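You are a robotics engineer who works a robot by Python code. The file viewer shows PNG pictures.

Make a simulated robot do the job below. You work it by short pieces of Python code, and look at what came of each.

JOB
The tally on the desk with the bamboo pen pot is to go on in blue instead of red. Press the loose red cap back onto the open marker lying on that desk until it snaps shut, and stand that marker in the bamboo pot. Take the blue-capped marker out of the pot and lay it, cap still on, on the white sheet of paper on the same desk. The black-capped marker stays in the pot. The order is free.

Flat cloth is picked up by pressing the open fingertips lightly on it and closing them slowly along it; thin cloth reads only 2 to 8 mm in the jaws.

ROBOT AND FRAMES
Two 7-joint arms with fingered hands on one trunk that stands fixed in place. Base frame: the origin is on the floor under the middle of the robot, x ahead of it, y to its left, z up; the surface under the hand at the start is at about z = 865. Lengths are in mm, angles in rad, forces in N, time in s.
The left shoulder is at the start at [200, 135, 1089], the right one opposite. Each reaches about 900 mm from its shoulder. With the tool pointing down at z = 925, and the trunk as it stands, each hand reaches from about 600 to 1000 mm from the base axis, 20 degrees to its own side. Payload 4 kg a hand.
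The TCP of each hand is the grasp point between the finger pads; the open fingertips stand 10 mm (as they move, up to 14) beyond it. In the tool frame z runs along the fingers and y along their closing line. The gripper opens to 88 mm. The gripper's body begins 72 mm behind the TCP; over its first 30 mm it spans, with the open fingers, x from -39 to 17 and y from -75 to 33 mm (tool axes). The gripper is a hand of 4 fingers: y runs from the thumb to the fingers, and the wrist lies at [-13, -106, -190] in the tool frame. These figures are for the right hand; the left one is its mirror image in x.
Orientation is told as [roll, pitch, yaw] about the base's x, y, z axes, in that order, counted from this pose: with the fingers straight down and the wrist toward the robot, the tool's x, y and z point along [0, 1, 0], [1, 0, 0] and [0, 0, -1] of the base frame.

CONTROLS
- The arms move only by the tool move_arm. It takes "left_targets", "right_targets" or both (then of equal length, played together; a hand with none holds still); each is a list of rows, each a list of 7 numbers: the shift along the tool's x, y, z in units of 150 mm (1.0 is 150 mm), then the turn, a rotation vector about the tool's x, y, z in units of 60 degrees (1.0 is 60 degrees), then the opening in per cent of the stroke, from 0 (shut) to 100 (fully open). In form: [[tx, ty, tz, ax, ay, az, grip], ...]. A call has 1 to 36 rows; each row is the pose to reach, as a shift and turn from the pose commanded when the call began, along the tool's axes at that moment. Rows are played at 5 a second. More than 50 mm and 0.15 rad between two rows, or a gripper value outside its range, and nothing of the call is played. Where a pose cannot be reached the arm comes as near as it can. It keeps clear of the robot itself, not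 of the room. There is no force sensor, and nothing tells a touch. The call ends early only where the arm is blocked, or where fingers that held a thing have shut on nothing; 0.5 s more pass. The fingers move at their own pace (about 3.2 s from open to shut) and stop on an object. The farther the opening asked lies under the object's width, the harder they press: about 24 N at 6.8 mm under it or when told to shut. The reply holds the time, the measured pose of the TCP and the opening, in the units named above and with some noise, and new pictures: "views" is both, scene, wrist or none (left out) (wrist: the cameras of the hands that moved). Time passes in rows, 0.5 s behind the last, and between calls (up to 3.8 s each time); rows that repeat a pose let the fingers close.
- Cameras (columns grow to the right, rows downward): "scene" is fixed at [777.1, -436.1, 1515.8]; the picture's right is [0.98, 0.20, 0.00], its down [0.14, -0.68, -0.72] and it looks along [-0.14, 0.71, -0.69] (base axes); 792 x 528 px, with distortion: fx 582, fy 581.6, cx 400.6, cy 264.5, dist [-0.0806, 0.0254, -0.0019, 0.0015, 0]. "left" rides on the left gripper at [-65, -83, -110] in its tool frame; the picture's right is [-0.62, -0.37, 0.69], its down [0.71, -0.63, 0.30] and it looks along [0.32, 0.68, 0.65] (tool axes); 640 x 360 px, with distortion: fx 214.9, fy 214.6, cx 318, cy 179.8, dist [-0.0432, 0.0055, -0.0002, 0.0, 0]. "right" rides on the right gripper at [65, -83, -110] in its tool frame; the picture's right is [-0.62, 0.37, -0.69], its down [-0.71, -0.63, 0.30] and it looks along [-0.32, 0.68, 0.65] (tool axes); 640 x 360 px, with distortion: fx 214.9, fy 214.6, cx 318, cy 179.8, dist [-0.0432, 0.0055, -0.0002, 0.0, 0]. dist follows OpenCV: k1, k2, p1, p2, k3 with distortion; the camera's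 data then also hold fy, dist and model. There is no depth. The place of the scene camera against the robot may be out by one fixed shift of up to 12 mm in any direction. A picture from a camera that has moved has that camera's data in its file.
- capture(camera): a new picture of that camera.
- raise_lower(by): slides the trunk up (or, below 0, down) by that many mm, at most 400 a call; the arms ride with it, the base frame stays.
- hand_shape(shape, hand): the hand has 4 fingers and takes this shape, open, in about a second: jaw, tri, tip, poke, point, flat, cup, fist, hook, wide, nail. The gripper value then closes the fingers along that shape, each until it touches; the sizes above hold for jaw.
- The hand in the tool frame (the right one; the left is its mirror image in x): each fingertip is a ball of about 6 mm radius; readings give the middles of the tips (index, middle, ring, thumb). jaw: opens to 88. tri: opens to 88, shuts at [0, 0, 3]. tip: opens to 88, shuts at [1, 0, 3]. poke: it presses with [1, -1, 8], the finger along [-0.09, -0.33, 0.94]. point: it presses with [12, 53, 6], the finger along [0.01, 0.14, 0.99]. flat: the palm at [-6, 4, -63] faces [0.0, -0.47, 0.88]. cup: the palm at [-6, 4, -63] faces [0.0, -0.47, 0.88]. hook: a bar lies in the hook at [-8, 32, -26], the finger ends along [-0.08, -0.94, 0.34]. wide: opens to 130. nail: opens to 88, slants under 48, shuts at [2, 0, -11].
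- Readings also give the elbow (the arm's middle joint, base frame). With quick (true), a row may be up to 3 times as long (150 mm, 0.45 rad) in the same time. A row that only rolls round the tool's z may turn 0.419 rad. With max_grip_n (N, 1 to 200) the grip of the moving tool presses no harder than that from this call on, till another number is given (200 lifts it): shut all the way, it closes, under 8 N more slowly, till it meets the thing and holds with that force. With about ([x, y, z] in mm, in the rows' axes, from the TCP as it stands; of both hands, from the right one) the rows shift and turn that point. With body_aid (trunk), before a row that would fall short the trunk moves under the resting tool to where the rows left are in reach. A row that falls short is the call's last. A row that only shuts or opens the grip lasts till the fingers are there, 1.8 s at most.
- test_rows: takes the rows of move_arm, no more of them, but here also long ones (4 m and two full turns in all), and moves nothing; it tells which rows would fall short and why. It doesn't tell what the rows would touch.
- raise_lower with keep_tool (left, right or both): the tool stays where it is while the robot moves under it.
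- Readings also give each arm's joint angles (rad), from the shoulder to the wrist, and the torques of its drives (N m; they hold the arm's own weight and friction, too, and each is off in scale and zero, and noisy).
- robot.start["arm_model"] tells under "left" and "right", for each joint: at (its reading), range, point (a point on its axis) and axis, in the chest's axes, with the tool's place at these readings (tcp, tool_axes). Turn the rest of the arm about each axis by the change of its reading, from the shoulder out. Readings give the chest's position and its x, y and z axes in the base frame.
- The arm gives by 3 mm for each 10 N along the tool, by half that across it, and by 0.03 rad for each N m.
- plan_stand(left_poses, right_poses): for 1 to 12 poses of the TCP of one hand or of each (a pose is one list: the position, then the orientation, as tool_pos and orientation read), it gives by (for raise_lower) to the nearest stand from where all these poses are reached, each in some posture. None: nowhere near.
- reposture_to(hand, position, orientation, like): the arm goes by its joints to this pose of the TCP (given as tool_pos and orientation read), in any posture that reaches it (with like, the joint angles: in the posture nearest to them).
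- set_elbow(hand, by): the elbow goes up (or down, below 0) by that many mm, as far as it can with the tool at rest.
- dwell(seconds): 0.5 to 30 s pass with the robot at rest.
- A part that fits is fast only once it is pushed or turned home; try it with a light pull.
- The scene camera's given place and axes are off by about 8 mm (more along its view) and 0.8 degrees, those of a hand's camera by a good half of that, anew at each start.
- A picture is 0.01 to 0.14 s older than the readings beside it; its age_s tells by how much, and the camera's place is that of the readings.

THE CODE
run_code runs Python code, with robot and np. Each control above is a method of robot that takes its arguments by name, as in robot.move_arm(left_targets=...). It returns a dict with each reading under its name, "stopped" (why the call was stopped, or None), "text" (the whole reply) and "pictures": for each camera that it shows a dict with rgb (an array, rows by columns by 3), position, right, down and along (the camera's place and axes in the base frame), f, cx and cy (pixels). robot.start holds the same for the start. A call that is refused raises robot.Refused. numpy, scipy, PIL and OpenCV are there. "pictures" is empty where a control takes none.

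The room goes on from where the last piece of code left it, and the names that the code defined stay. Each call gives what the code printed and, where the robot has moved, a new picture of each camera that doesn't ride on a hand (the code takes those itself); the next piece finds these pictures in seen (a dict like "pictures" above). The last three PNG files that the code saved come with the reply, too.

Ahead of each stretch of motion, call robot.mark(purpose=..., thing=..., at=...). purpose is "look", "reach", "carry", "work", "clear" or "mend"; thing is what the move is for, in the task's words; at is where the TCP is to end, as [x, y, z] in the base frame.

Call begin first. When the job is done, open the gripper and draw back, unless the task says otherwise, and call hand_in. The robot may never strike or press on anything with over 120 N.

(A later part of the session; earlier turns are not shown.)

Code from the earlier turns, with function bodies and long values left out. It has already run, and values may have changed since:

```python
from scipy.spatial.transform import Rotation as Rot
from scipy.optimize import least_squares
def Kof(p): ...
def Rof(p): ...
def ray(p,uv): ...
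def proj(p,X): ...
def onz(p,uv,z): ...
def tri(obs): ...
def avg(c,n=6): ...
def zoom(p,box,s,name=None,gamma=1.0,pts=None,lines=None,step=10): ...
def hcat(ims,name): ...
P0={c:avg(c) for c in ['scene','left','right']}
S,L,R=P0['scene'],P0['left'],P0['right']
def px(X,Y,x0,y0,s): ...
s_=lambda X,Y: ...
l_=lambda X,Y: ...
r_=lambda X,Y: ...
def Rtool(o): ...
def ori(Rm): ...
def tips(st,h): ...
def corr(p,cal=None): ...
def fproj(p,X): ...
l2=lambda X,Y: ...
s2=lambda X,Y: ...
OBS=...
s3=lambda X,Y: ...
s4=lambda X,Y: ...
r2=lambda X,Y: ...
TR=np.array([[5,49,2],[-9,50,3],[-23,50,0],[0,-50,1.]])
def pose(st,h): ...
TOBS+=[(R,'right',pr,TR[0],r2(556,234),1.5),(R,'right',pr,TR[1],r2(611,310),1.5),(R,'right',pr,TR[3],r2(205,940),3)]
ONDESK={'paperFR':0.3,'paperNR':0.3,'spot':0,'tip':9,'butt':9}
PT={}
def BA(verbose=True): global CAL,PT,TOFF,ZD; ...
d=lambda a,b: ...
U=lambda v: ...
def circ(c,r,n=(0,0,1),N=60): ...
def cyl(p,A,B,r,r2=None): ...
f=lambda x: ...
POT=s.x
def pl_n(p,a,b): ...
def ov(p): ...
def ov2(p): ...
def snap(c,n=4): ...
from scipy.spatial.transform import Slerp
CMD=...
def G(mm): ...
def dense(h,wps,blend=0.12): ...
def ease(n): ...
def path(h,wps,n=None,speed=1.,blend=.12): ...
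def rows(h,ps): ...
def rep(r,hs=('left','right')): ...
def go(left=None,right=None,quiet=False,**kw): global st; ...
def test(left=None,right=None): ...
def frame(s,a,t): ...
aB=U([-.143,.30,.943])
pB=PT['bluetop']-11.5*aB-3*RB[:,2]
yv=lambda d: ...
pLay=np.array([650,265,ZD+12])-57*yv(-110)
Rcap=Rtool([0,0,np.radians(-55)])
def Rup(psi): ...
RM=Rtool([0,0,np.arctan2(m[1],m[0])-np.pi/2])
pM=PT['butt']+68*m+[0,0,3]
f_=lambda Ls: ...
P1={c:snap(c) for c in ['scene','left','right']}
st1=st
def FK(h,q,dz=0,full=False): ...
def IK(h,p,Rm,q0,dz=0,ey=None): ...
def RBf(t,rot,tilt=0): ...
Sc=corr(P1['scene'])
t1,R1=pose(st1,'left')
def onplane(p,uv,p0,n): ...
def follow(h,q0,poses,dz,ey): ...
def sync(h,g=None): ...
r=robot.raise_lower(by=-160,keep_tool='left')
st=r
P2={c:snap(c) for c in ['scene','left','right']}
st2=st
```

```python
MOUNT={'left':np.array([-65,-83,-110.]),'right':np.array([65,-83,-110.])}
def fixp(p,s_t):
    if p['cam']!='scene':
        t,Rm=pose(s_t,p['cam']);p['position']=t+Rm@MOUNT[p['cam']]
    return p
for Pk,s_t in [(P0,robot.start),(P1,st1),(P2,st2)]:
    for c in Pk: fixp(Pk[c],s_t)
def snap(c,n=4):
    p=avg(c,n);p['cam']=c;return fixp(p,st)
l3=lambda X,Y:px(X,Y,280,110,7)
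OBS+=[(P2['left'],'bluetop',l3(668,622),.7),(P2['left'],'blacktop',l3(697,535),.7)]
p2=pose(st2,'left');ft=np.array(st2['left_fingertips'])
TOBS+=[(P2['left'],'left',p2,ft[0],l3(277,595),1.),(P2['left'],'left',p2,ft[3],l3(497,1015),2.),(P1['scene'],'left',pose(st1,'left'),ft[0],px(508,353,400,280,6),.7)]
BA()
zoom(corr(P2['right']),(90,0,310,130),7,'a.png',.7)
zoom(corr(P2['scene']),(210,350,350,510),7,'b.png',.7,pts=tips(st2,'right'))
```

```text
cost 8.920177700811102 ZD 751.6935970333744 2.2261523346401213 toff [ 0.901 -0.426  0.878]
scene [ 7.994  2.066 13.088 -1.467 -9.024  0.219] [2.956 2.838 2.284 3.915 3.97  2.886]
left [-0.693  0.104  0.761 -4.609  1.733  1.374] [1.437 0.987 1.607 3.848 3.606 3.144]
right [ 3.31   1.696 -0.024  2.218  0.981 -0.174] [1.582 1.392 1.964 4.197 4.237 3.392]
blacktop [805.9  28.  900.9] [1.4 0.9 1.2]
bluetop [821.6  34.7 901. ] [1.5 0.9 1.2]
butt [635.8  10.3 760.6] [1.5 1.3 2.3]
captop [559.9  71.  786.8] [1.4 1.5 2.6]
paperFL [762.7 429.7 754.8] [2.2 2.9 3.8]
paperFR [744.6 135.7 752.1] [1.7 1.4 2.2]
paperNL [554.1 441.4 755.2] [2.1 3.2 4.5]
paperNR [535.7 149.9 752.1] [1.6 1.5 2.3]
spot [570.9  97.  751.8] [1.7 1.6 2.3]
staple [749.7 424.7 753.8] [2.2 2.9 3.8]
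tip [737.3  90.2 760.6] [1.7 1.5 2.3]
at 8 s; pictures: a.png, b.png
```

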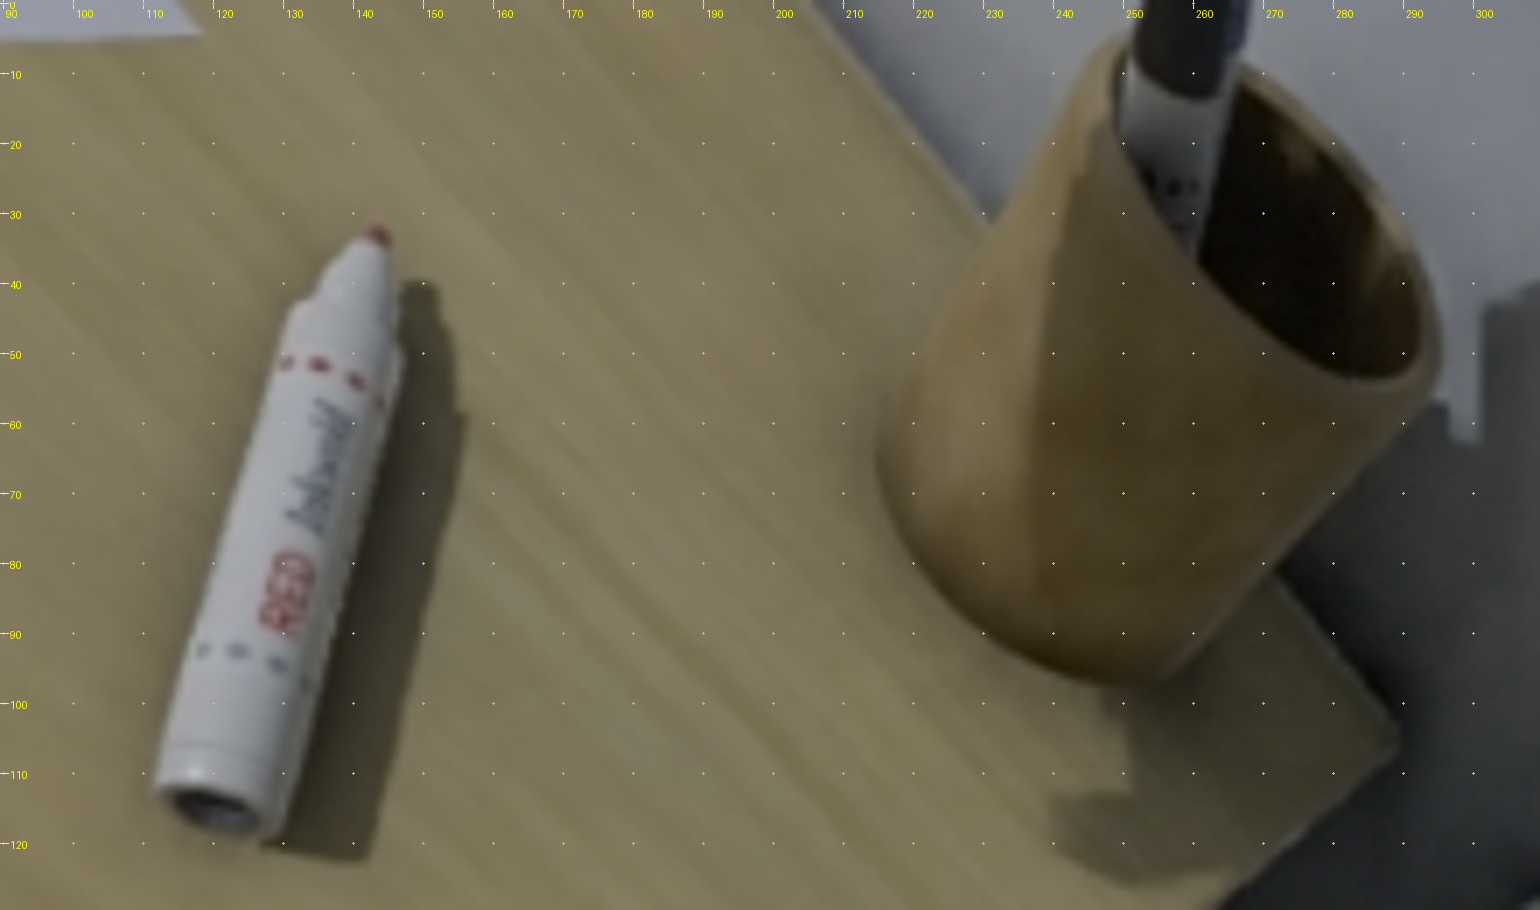

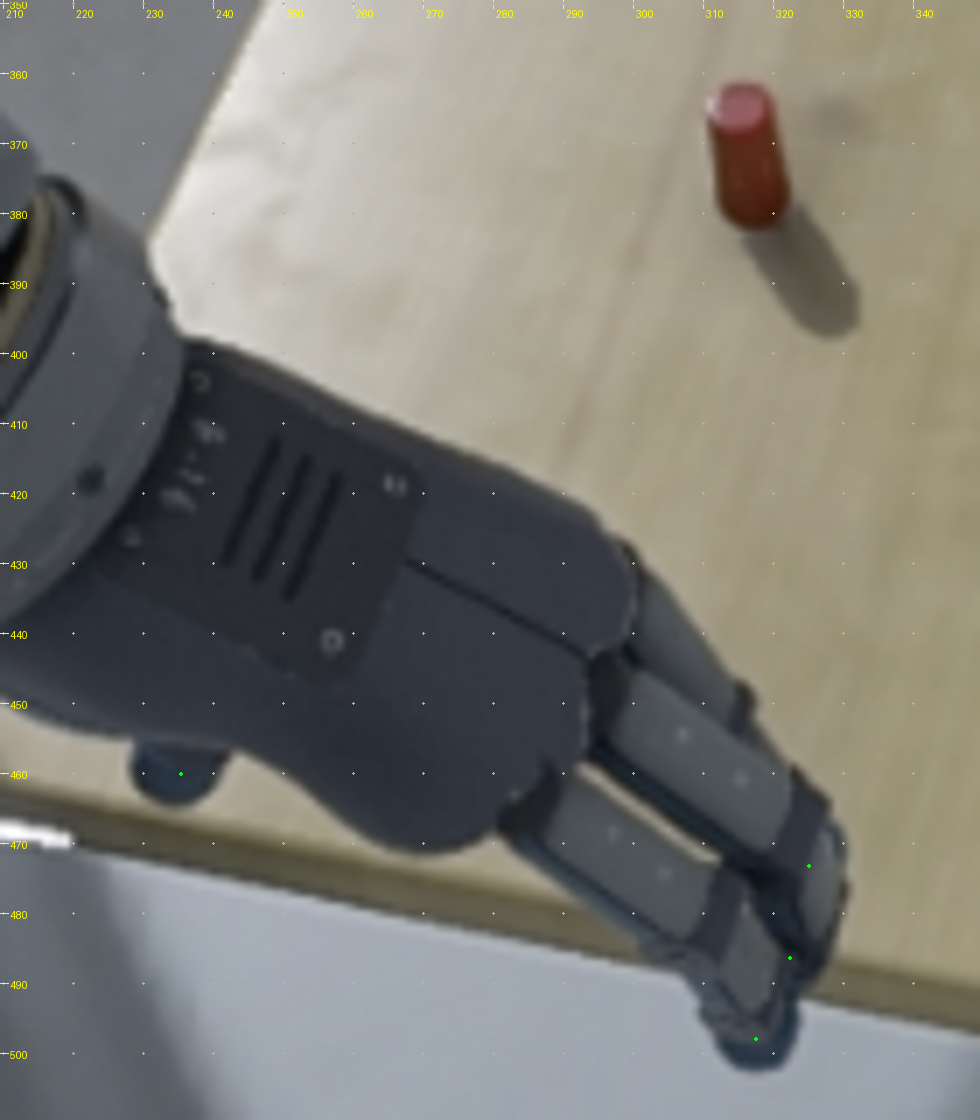

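```python
r3=lambda X,Y:px(X,Y,90,0,7); s5=lambda X,Y:px(X,Y,210,350,7)
OBS+=[(P2['right'],'paperFR',r3(205,35),.5),(P2['right'],'tip',r3(379,229),.8),(P2['right'],'butt',r3(213,809),.7),(P2['scene'],'captop',s5(741,106),.5)]
OBS+=[(P2['right'],'dot1',r3(319,365),.4),(R,'dot1',r_(742,471),.4),(P2['right'],'dot2',r3(238,651),.4),(R,'dot2',r_(694,665),.4)]
p2r=pose(st2,'right')
TOBS+=[(P2['scene'],'right',p2r,TR[3],s5(176,762),1.2),(P2['scene'],'right',p2r,TR[2],s5(756,1028),1.2)]
ONDESK.update(tip=8.4,butt=8.4)
BA()
def relpts(p):pass
Sc=corr(P2['scene']);Lc=corr(P2['left'])
ns=[pl_n(Sc,s_(1238,281),s_(1239,700)),pl_n(Lc,l3(697,535),l3(935,466))]
a=U(np.cross(*ns));aB=a*np.sign(a[2]);print(aB)
sB=PT['bluetop']-PT['blacktop']; sB=U(sB-aB*(sB@aB))
tB=np.radians(41);RB=frame(sB,aB,tB)
PINCH=np.array([-1.,-.7,3.3]); pB=PT['bluetop']-13*aB-RB@PINCH;print(pB)
ps=path('left',[(pB+24*aB-3*sB,RB,G(33)),(pB,RB,G(33))],speed=.45)
print(len(ps));test(left=ps)
RLay=frame(np.array([0,0,-1.]),-yv(-93),tB); pLay=np.array([648,250,ZD+12])-56*yv(-93)
test(left=ps+[(pB+110*aB,RB,0),(pLay+[0,0,40],RLay,0),(pLay,RLay,0)])
```

```text
cost 10.416876052454931 ZD 750.2268095249487 1.7786545694694043 toff [ 1.031 -0.526  1.444]
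scene [ 7.887  0.596 12.226  1.348 -9.472  1.869] [2.948 2.548 2.093 3.253 3.938 2.434]
left [-0.153  0.203  1.089 -4.229  2.029  2.774] [1.406 0.906 1.578 3.654 3.441 2.772]
right [ 1.928  1.762 -1.094  1.638 -4.551  1.825] [1.271 1.272 1.758 3.583 2.174 2.911]
blacktop [806.5  27.9 900.3] [1.4 0.9 1.2]
bluetop [822.3  34.7 900.3] [1.4 0.9 1.2]
butt [636.4   9.6 758.6] [1.3 1.  1.8]
captop [560.1  70.4 785.6] [1.3 1.3 2.1]
dot1 [702.4  64.3 765.8] [2.5 1.9 3.5]
dot2 [655.   26.5 764.7] [2.3 1.8 4.2]
paperFL [763.3 430.1 752.6] [2.2 2.8 3.4]
paperFR [745.5 135.3 750.6] [1.6 1.2 1.8]
paperNL [554.2 441.9 752.3] [2.1 2.9 4. ]
paperNR [536.1 149.2 750.5] [1.5 1.3 1.8]
spot [571.4  96.4 750.3] [1.6 1.5 1.8]
staple [750.3 425.1 751.6] [2.2 2.7 3.4]
tip [738.2  89.8 758.5] [1.6 1.2 1.8]
[-0.143  0.289  0.947]
[822.669  30.666 891.217]
7
every row is in reach
left fingertips at the last pose, as now bent (base frame): [[834.0, 8.0, 895.0], [798.0, 35.0, 922.0], [801.0, 43.0, 934.0], [815.0, 53.0, 879.0]]
every row is in reach
left fingertips at the last pose, as now bent (base frame): [[675.0, 300.0, 759.0], [650.0, 340.0, 781.0], [647.0, 353.0, 775.0], [624.0, 304.0, 759.0]]
at 8 s; pictures: scene
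```

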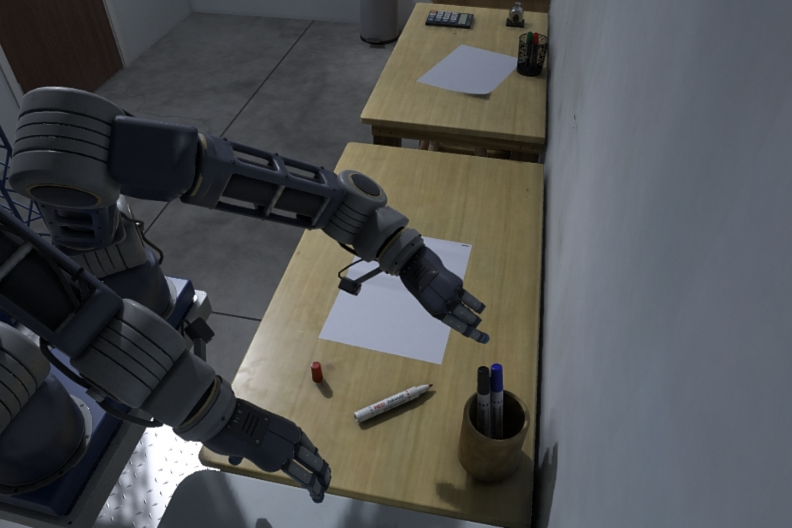

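```python
def ok(left=None,right=None):
    a={h+'_targets':rows(h,ps) for h,ps in (('left',left),('right',right)) if ps}
    t=robot.test_rows(**a)['text']
    if not t.startswith('every row'): raise RuntimeError(t)
def mv(left=None,right=None,**kw): ok(left,right); return go(left,right,**kw)
def mark(p,t,at): robot.mark(purpose=p,thing=t,at=[float(v) for v in at])
def zat(p,X,w,h,s,name=None,**kw):
    p=corr(p);u,v=proj(p,X)[0].round().astype(int);return zoom(p,(int(u-w//2),int(v-h//2),int(u+w//2),int(v+h//2)),s,name,.7,**kw)
mark('reach','blue-capped marker',pB)
mv(left=ps)
P3={c:snap(c) for c in ['scene','left']}; st3=st;tp=tips(st,'left')
pp=np.r_[tp[[0,3]],[PT['bluetop'],PT['blacktop'],PT['bluetop']-13*aB]]
hcat([zat(P3['scene'],pB,80,90,9,pts=pp),zat(P3['left'],pB,100,100,8,pts=pp)],'a.png')
```

```text
t 9.9 chest [201.3, -0.3, 923.3] ["left joints allow a turn about the tool's z of: [0.873, -0.524]"]
left [823.3  30.4 890.3] err [ 0.6 -0.3 -0.9] [-0.004  0.003  0.005] grip 34.7 tips [[0.4, 23.7, 2.9], [6.3, -2.1, -38.8], [20.1, -5.9, -46.2], [0.2, -23.8, 1.9]] 
   q [-0.766, 0.815, -1.044, 1.885, 2.283, 1.089, -2.808] tau [-0.22, -14.02, -4.1, -3.23, 0.71, 0.45, -0.07] elbow [418.8, -33.3, 1158.5]
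at 10 s; pictures: scene, a.png
```

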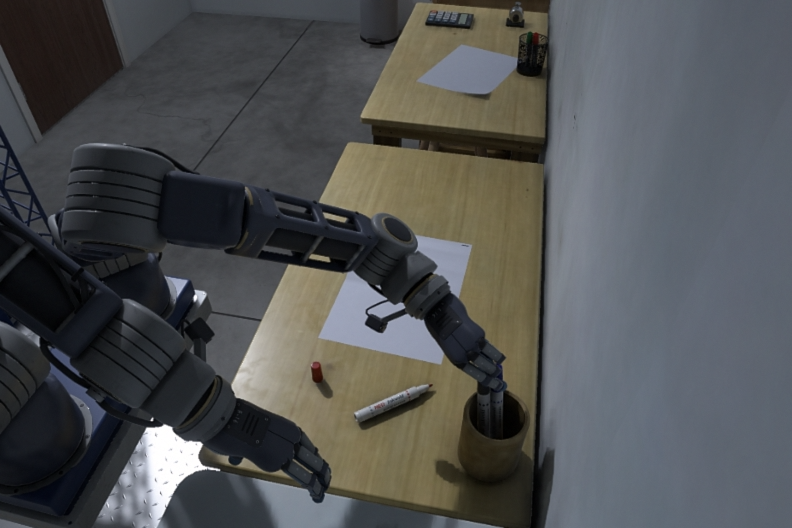

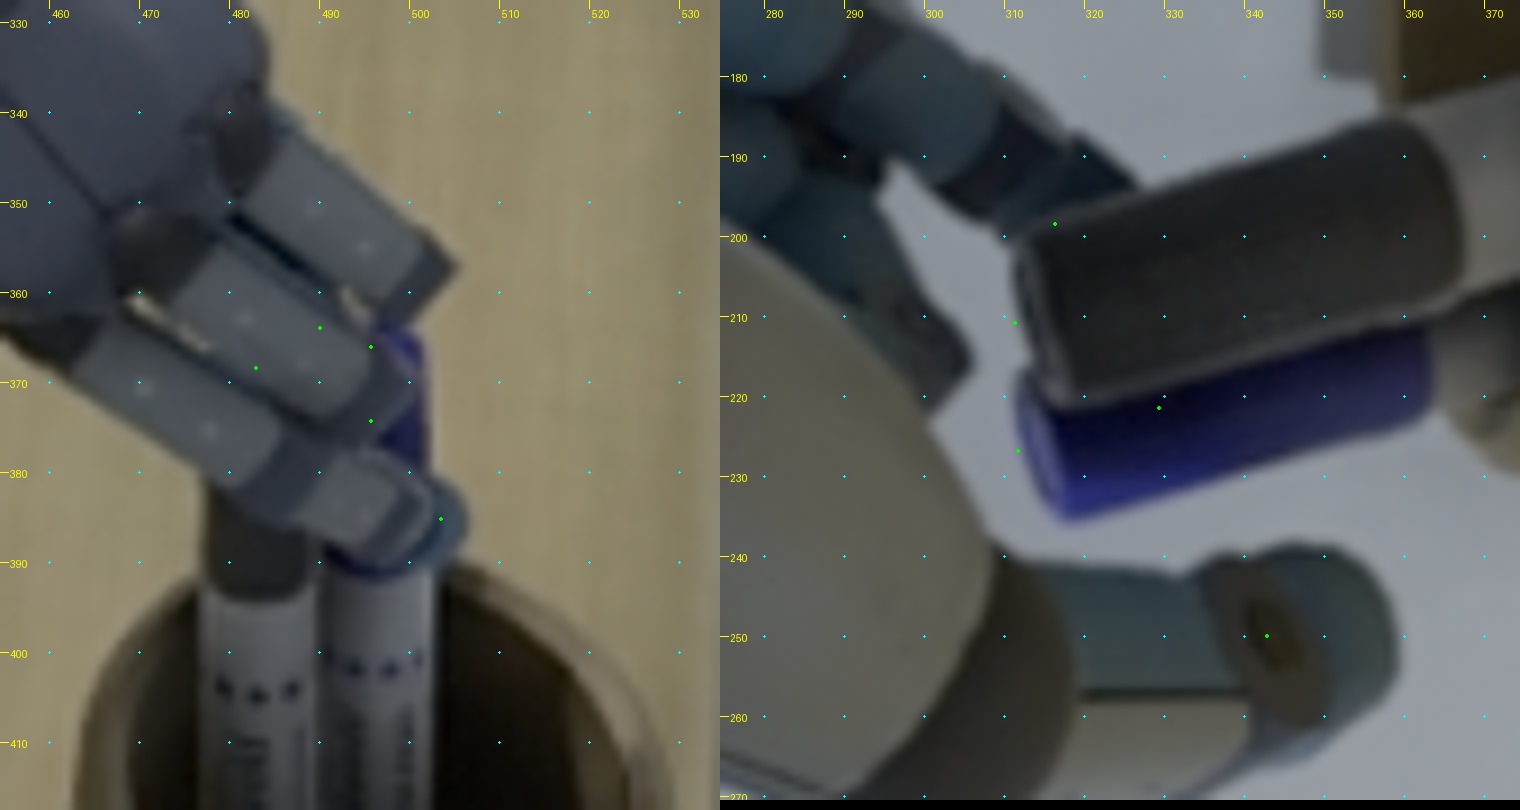

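```python
def grip(h,g,n=1,**kw): return go(**{h:[(CMD[h][0],CMD[h][1],g)]*n},**kw)
grip('left',0,max_grip_n=15)
P4={c:snap(c) for c in ['scene','left']}; st4=st;tp=tips(st,'left')
pp=np.r_[tp[[0,3]],[PT['bluetop'],PT['blacktop'],PT['bluetop']-13*aB]]
hcat([zat(P4['scene'],pB,80,90,9,pts=pp),zat(P4['left'],pB,100,100,8,pts=pp)],'a.png')
```

```text
t 12.0 chest [201.3, -0.3, 923.4] ["left joints allow a turn about the tool's z of: [0.873, -0.524]"]
left [822.2  30.8 891.7] err [-0.5  0.1  0.5] [-0.007  0.004  0.005] grip 12.9 tips [[-4.1, 10.1, 2.7], [6.5, -2.8, -45.1], [21.5, -6.2, -51.0], [-0.6, -11.1, 2.6]] 
   q [-0.766, 0.813, -1.044, 1.885, 2.283, 1.091, -2.808] tau [-0.13, -13.2, -3.85, -2.85, 0.41, 0.28, -0.06] elbow [418.8, -33.3, 1158.5]
at 12 s; pictures: scene, a.png
```

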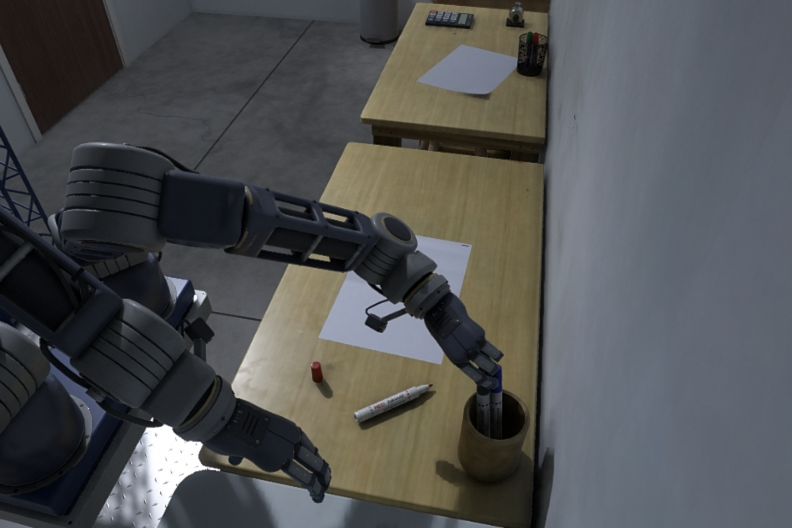

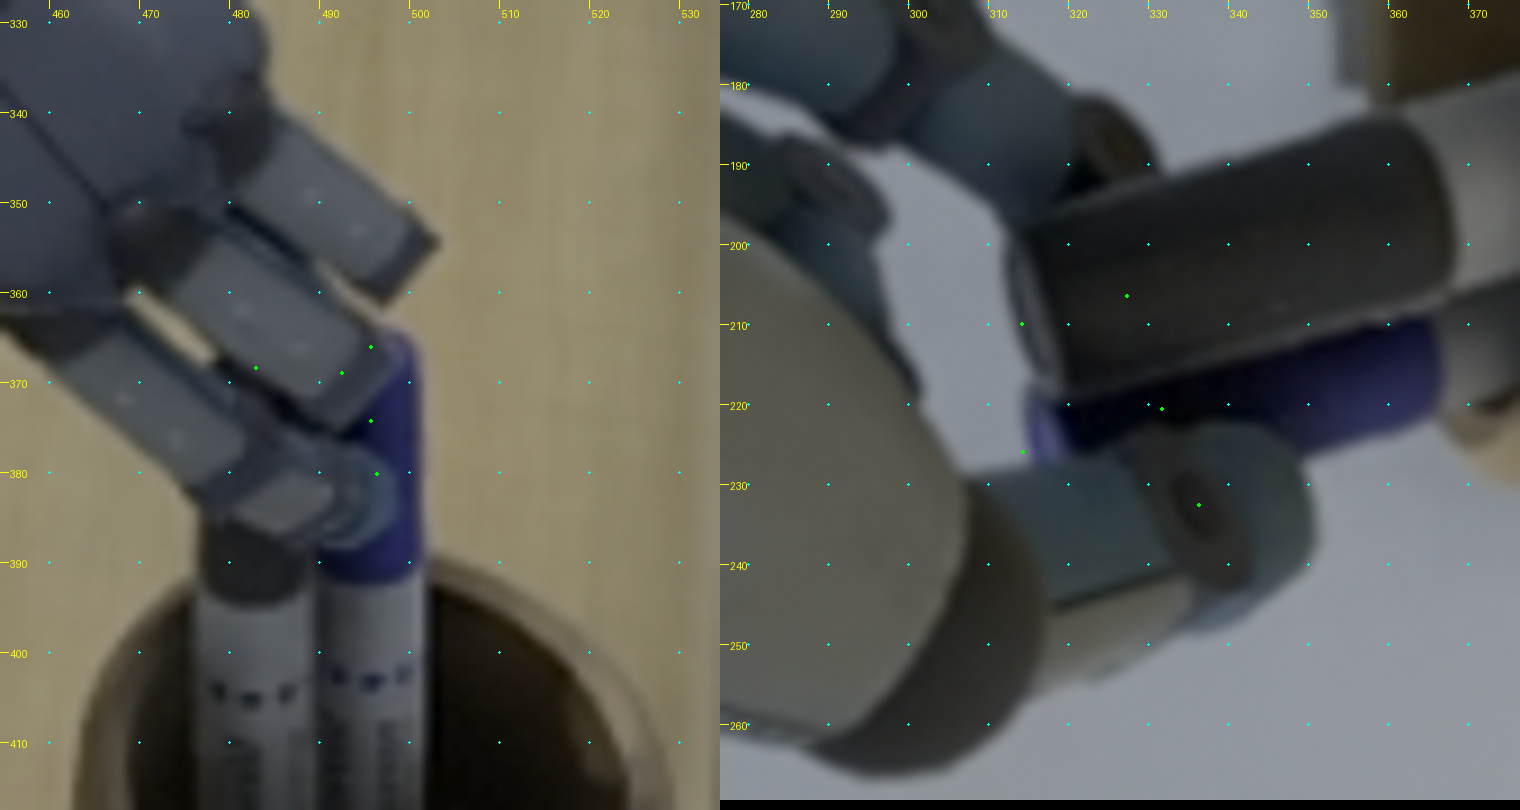

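```python
mark('carry','blue-capped marker',pLay)
up=U(aB+[0.10,-0.06,0])
mv(left=path('left',[(pB+45*up,RB,0)],n=6))
P5={c:snap(c) for c in ['scene','left','right']}; st5=st;tp=tips(st,'left')
pp=np.r_[tp[[0,3]],[PT['bluetop']+45*up,PT['blacktop']]]
hcat([zat(P5['scene'],pB+10*up,100,140,6,pts=pp),zat(P5['left'],pB+10*up,170,120,6,pts=pp)],'a.png')
```

```text
STOPPED time_s: 14.6
left_tool_pos: [820.8, 41.8, 933.3]
left_orientation: [0.729, -0.33, -1.16]
left_grip_width: 0.0
left_shape: tip
left_fingertips: [[-1.5, 4.3, 4.0], [7.2, -3.3, -40.3], [21.8, -6.2, -46.9], [0.7, -4.4, 2.7]]
left_joint angles: [-0.773, 0.731, -1.087, 1.857, 2.168, 1.058, -2.731]
left_joint torques: [-0.17, -12.95, -4.2, -4.05, 0.62, 0.31, -0.01]
left_elbow: [406.9, -20.5, 1183.2]
right_tool_pos: [602.4, -161.8, 919.5]
right_orientation: [0.001, 0.002, 0.0]
right_grip_width: 87.6
right_shape: jaw
right_fingertips: [[5.7, 49.9, 1.3], [-8.4, 50.7, 3.2], [-23.3, 50.2, -0.5], [-0.2, -50.2, 0.7]]
right_joint angles: [0.072, -0.024, -0.058, 2.288, 0.314, 0.248, -0.408]
right_joint torques: [0.12, -7.2, -0.12, -5.97, 0.02, -0.4, 0.03]
right_elbow: [228.0, -138.9, 1285.7]
left joints allow a turn about the tool's z of: [2.967, -0.698]
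trunk travel left (down, up): [-379.0, 391.0]
chest position: [201.3, -0.2, 923.3]
chest axes: [[1.0, 0.0, -0.0014], [0.0, 1.0, 0.0002], [0.0014, -0.0002, 1.0]]
stopped in row 6 (left hand): the held thing left the tool; the commanded pose is now the measured one
t 14.6 chest [201.3, -0.2, 923.3] ["left joints allow a turn about the tool's z of: [2.967, -0.698]", 'stopped in row 6 (left hand): the held thing left the tool; the commanded pose is now the measured one']
left [820.8  41.8 933.3] err [ 0.1  0.6 -1.6] [-0.004  0.003  0.006] grip 0.0 tips [[-1.5, 4.3, 4.0], [7.2, -3.3, -40.3], [21.8, -6.2, -46.9], [0.7, -4.4, 2.7]] 
   q [-0.773, 0.731, -1.087, 1.857, 2.168, 1.058, -2.731] tau [-0.17, -12.95, -4.2, -4.05, 0.62, 0.31, -0.01] elbow [406.9, -20.5, 1183.2]
at 15 s; pictures: scene, a.png
```

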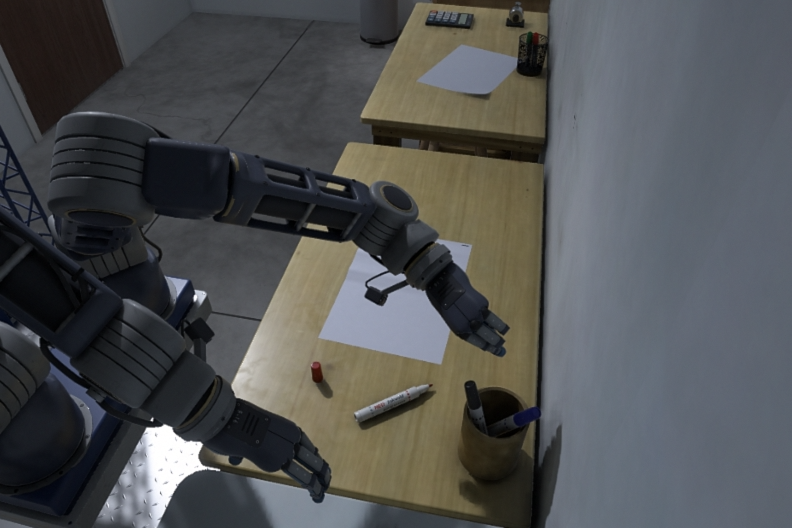

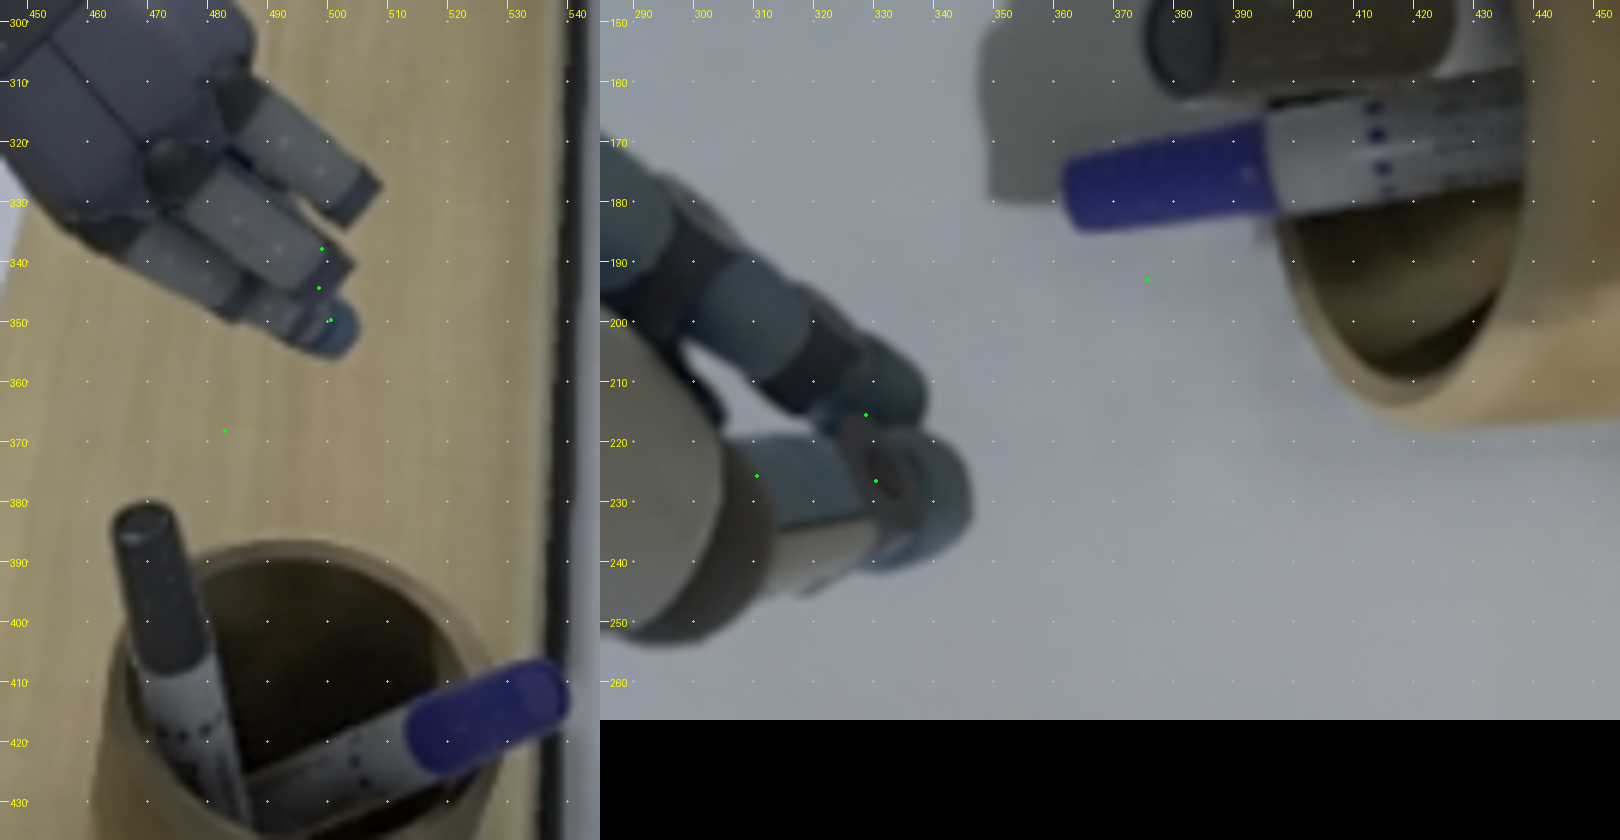

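```python
sync('left')
P5={c:snap(c) for c in ['scene','left','right']}
hcat([zoom(P5['scene'],(450,370,560,490),8,None,.6),zoom(P5['left'],(340,110,450,230),8,None,.6)],'a.png')
zoom(P5['right'],(200,0,370,130),8,'b.png',.6)
zoom(P5['left'],(0,0,640,360),2,'c.png',.7,step=50)
```

```text
at 15 s; pictures: a.png, b.png, c.png
```

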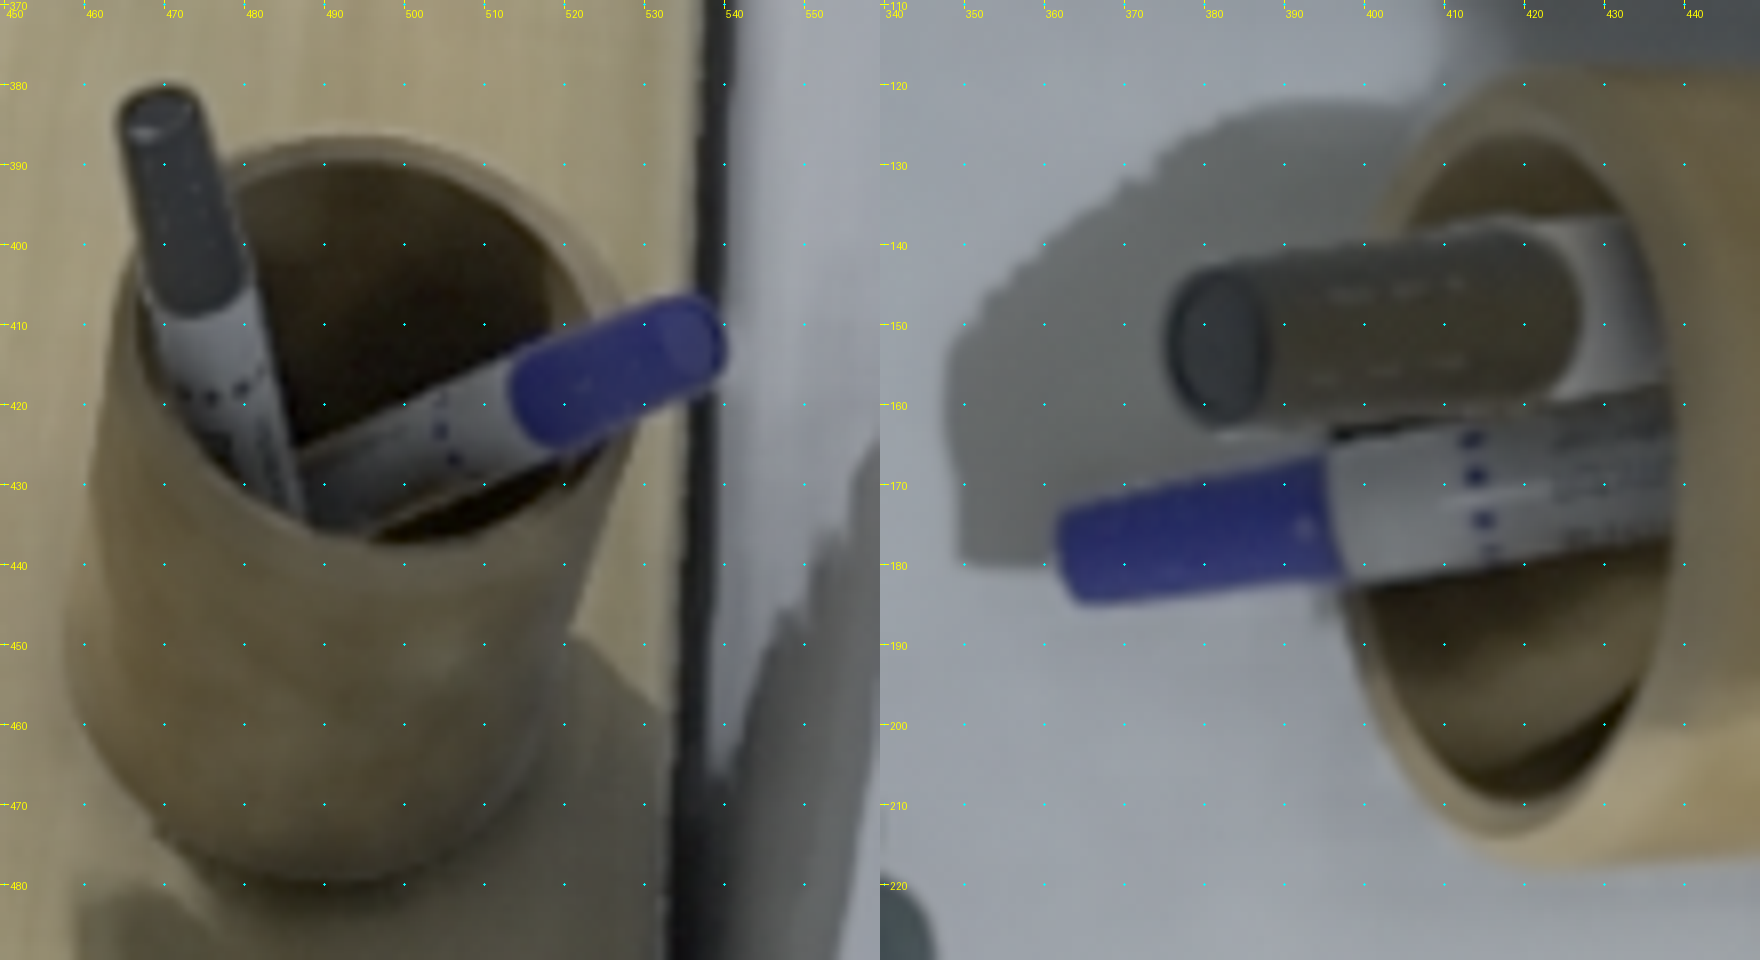

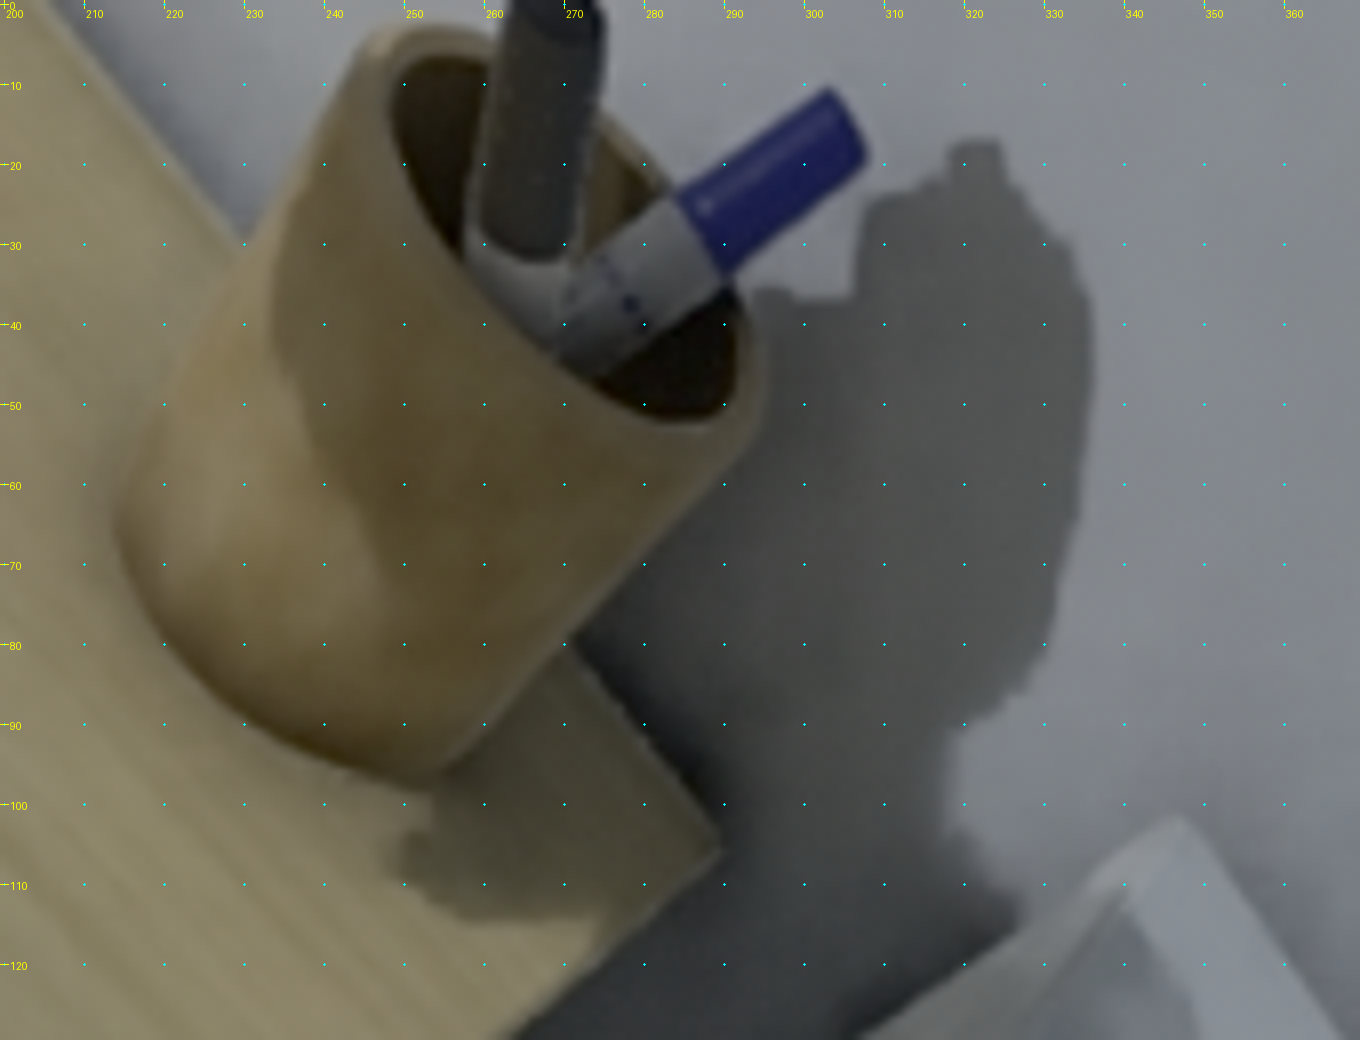

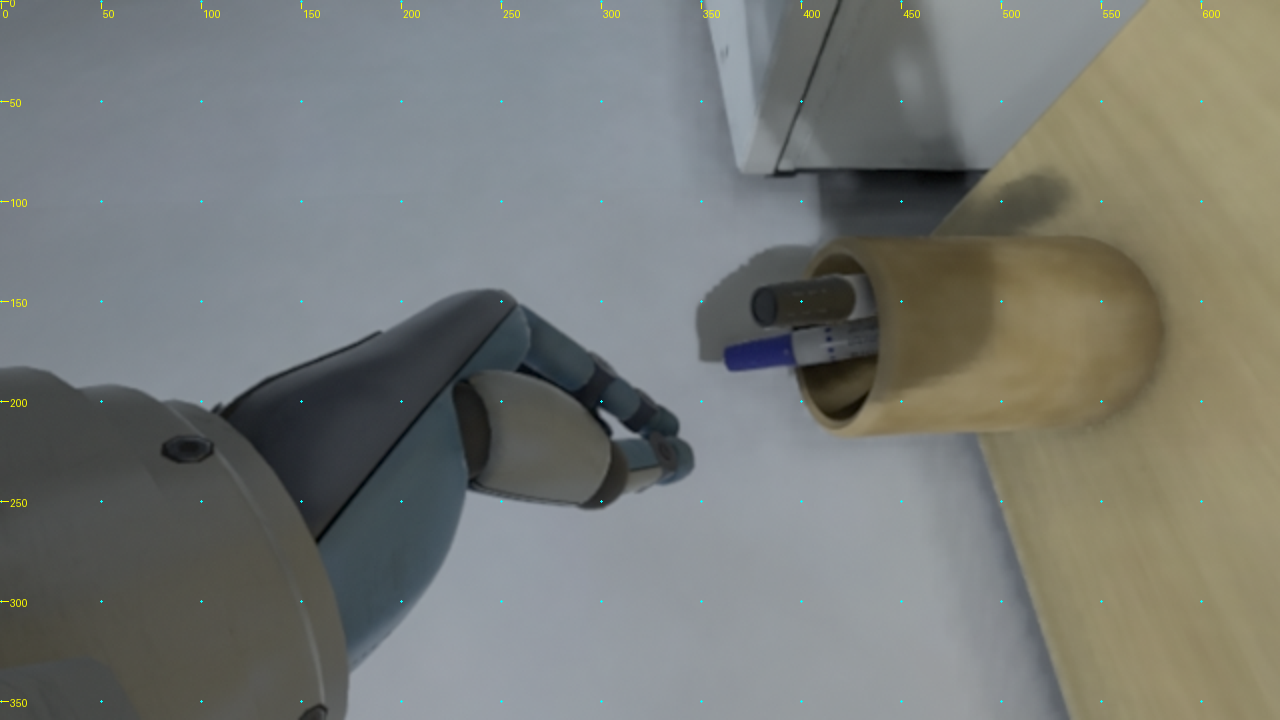

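```python
s6=lambda X,Y:px(X,Y,450,370,8);l6=lambda X,Y:px(X-880,Y,340,110,8);r6=lambda X,Y:px(X,Y,200,0,8)
OBS+=[(P5['scene'],'b2top',s6(690,336),.6),(P5['left'],'b2top',l6(1062,560),.8),(P5['right'],'b2top',r6(849,121),.5),
(P5['scene'],'b2bot',s6(550,393),.8),(P5['right'],'b2bot',r6(701,235),.5),(P5['left'],'b2bot',l6(1337,517),1.),
(P5['scene'],'k2top',s6(158,112),.6),(P5['left'],'k2top',l6(1217,347),.6),(P3['left'],'blacktop',px(1034-720,312,275,171,8),1.),(P3['left'],'bluetop',px(1038-720,447,275,171,8),1.)]
BA()
Sc,Lc,Rc=[corr(P5[c]) for c in ['scene','left','right']]
ns=[pl_n(Sc,s6(690,336),s6(320,492)),pl_n(Rc,r6(849,121),r6(570,338)),pl_n(Lc,l6(1062,560),l6(1670,462))]
a=np.linalg.svd(np.array(ns))[2][-1];aB=a*np.sign(a[2]);print('axis',aB,U(PT['b2top']-PT['b2bot']),np.linalg.norm(PT['b2top']-PT['b2bot']),PT['b2top']-138*aB)
ns=[pl_n(Sc,s6(158,112),s6(222,400)),pl_n(Rc,r6(557,10),r6(527,250)),pl_n(Lc,l6(1217,347),l6(1640,300))]
a=np.linalg.svd(np.array(ns))[2][-1];aK=a*np.sign(a[2]);print('black',aK,PT['k2top']-138*aK)
inner=[(Sc,s6(*u)) for u in [(350,159),(250,183),(480,189),(560,260),(590,320),(540,490),(400,543),(250,497),(170,410),(137,320)]]+[(Rc,r6(*u)) for u in [(391,110),(440,56),(420,200),(520,335),(680,422),(736,360),(620,150)]]+[(Lc,l6(*u)) for u in [(1520,134),(1410,225),(1620,210),(1675,450),(1640,690),(1515,803),(1400,700),(1365,600)]]
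f=lambda x:[ (lambda q:np.min(np.linalg.norm(q-u,axis=1)))(fproj(p,circ(x[:3],x[3],N=1500))) for p,u in inner]
s=least_squares(f,POT,diff_step=None,x_scale=1);print(s.x,np.round(s.fun,1));POT=s.x
n=pl_n(Sc,s6(738,10),s6(700,780));print('baseboard',onplane(corr(L),l_(470,163),Sc['position'],n))
print('shadow',tri([(Rc,r6(975,140)),(Lc,l6(950,500))]))
print('desk corner',onz(Rc,r6(722,851),ZD),'cab',tri([(Rc,r6(1180,815)),(corr(R),r2(368,60)),(Lc,(369,85))]))
```

```text
left left [-1.5 24.9  3.2] [0.847 1.246]
scene left [-1.5 24.9  3.2] [-1.533  0.099]
cost 15.852783321648523 ZD 749.4413488302968 1.6888499019951078 toff [0.601 0.05  1.308]
scene [ 9.026 -1.252  9.786  3.78  -9.129  2.755] [2.968 2.483 1.982 3.045 4.016 2.329]
left [-0.733 -0.125  0.103 -4.163  2.95   3.848] [1.422 0.844 1.4   3.606 3.429 2.722]
right [ 2.289  1.725  0.207  1.332 -4.354  2.208] [1.214 1.234 1.506 3.505 2.133 2.682]
b2bot [861.6 -12.1 859.8] [1.4 0.9 1.4]
b2top [878.9 -15.5 889. ] [1.3 0.9 1.2]
blacktop [807.8  27.1 900. ] [1.3 0.8 1.2]
bluetop [823.8  34.1 900. ] [1.3 0.8 1.2]
butt [637.4   9.  757.9] [1.3 1.  1.7]
captop [560.9  69.6 785.3] [1.3 1.3 2.1]
dot1 [703.3  63.7 765.3] [2.4 1.9 3.4]
dot2 [656.   25.9 764.1] [2.2 1.8 4.1]
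k2top [793.5   4.2 896.7] [1.2 0.9 1.2]
paperFL [764.5 431.1 751.1] [2.2 2.7 3.3]
paperFR [746.6 135.1 749.8] [1.5 1.2 1.7]
paperNL [554.4 443.2 750.2] [2.  2.9 3.9]
paperNR [536.6 148.7 749.7] [1.5 1.3 1.7]
spot [572.1  95.8 749.5] [1.6 1.5 1.8]
staple [751.4 426.1 750.1] [2.2 2.7 3.3]
tip [739.3  89.4 757.7] [1.6 1.2 1.7]
axis [ 0.529 -0.088  0.844] [ 0.508 -0.098  0.856] 34.09540588985519 [805.892  -3.319 772.563]
black [-0.312  0.288  0.905] [836.61  -35.525 771.722]
[833.562  -4.127 854.286  35.536] [0.2 0.3 0.2 0.1 0.1 0.  0.6 0.6 0.8 2.4 0.1 0.4 0.4 0.  0.1 0.3 0.3 0.9 1.2 0.6 0.9 0.1 0.2 0.3 0.1]
baseboard [ 916.871 -165.078  656.598]
shadow (array([893.822, -31.   , 900.879]), [0.3, 0.3])
desk corner [893.81  -99.339 749.441] cab (array([ 881.221, -154.973,  862.406]), [0.9, 0.9, 0.3])
at 15 s; pictures: none, as the robot has not moved
```

```python
sh1=onz(corr(P2['scene']),s5(833,310),ZD); sh2=onz(Sc,s_(876,430),ZD); sh3=onz(Lc,(527,93),ZD)
for a_,b_ in [(PT['captop'],sh1),(PT['tip'],sh2),(PT['k2top'],sh3)]: print(b_,(b_-a_)/(a_[2]-b_[2]))
print('R',onz(corr(R),r_(335,793),ZD),'L',onz(corr(L),l_(925,895),ZD))
dl=U(sh3-PT['k2top'])
line=[PT['b2top']+dl*k for k in range(0,200,20)]
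print(np.array(line))
zoom(Rc,(200,0,400,160),6,'a.png',.6,pts=line);zoom(Lc,(320,50,560,230),5,'b.png',.6,pts=line);zoom(Sc,(450,350,640,528),6,'c.png',.6,pts=line)
```

```text
[585.524  45.344 749.441] [ 0.687 -0.677 -1.   ]
[745.885  82.9   749.441] [ 0.788 -0.788 -1.   ]
[804.687 -62.043 749.441] [ 0.076 -0.45  -1.   ]
R [586.11   44.116 749.441] L [583.857  45.743 749.441]
[[878.926 -15.49  889.019]
 [880.306 -23.677 870.824]
 [881.686 -31.864 852.628]
 [883.067 -40.051 834.433]
 [884.447 -48.238 816.238]
 [885.827 -56.425 798.042]
 [887.207 -64.611 779.847]
 [888.588 -72.798 761.652]
 [889.968 -80.985 743.456]
 [891.348 -89.172 725.261]]
at 15 s; pictures: a.png, b.png, c.png
```

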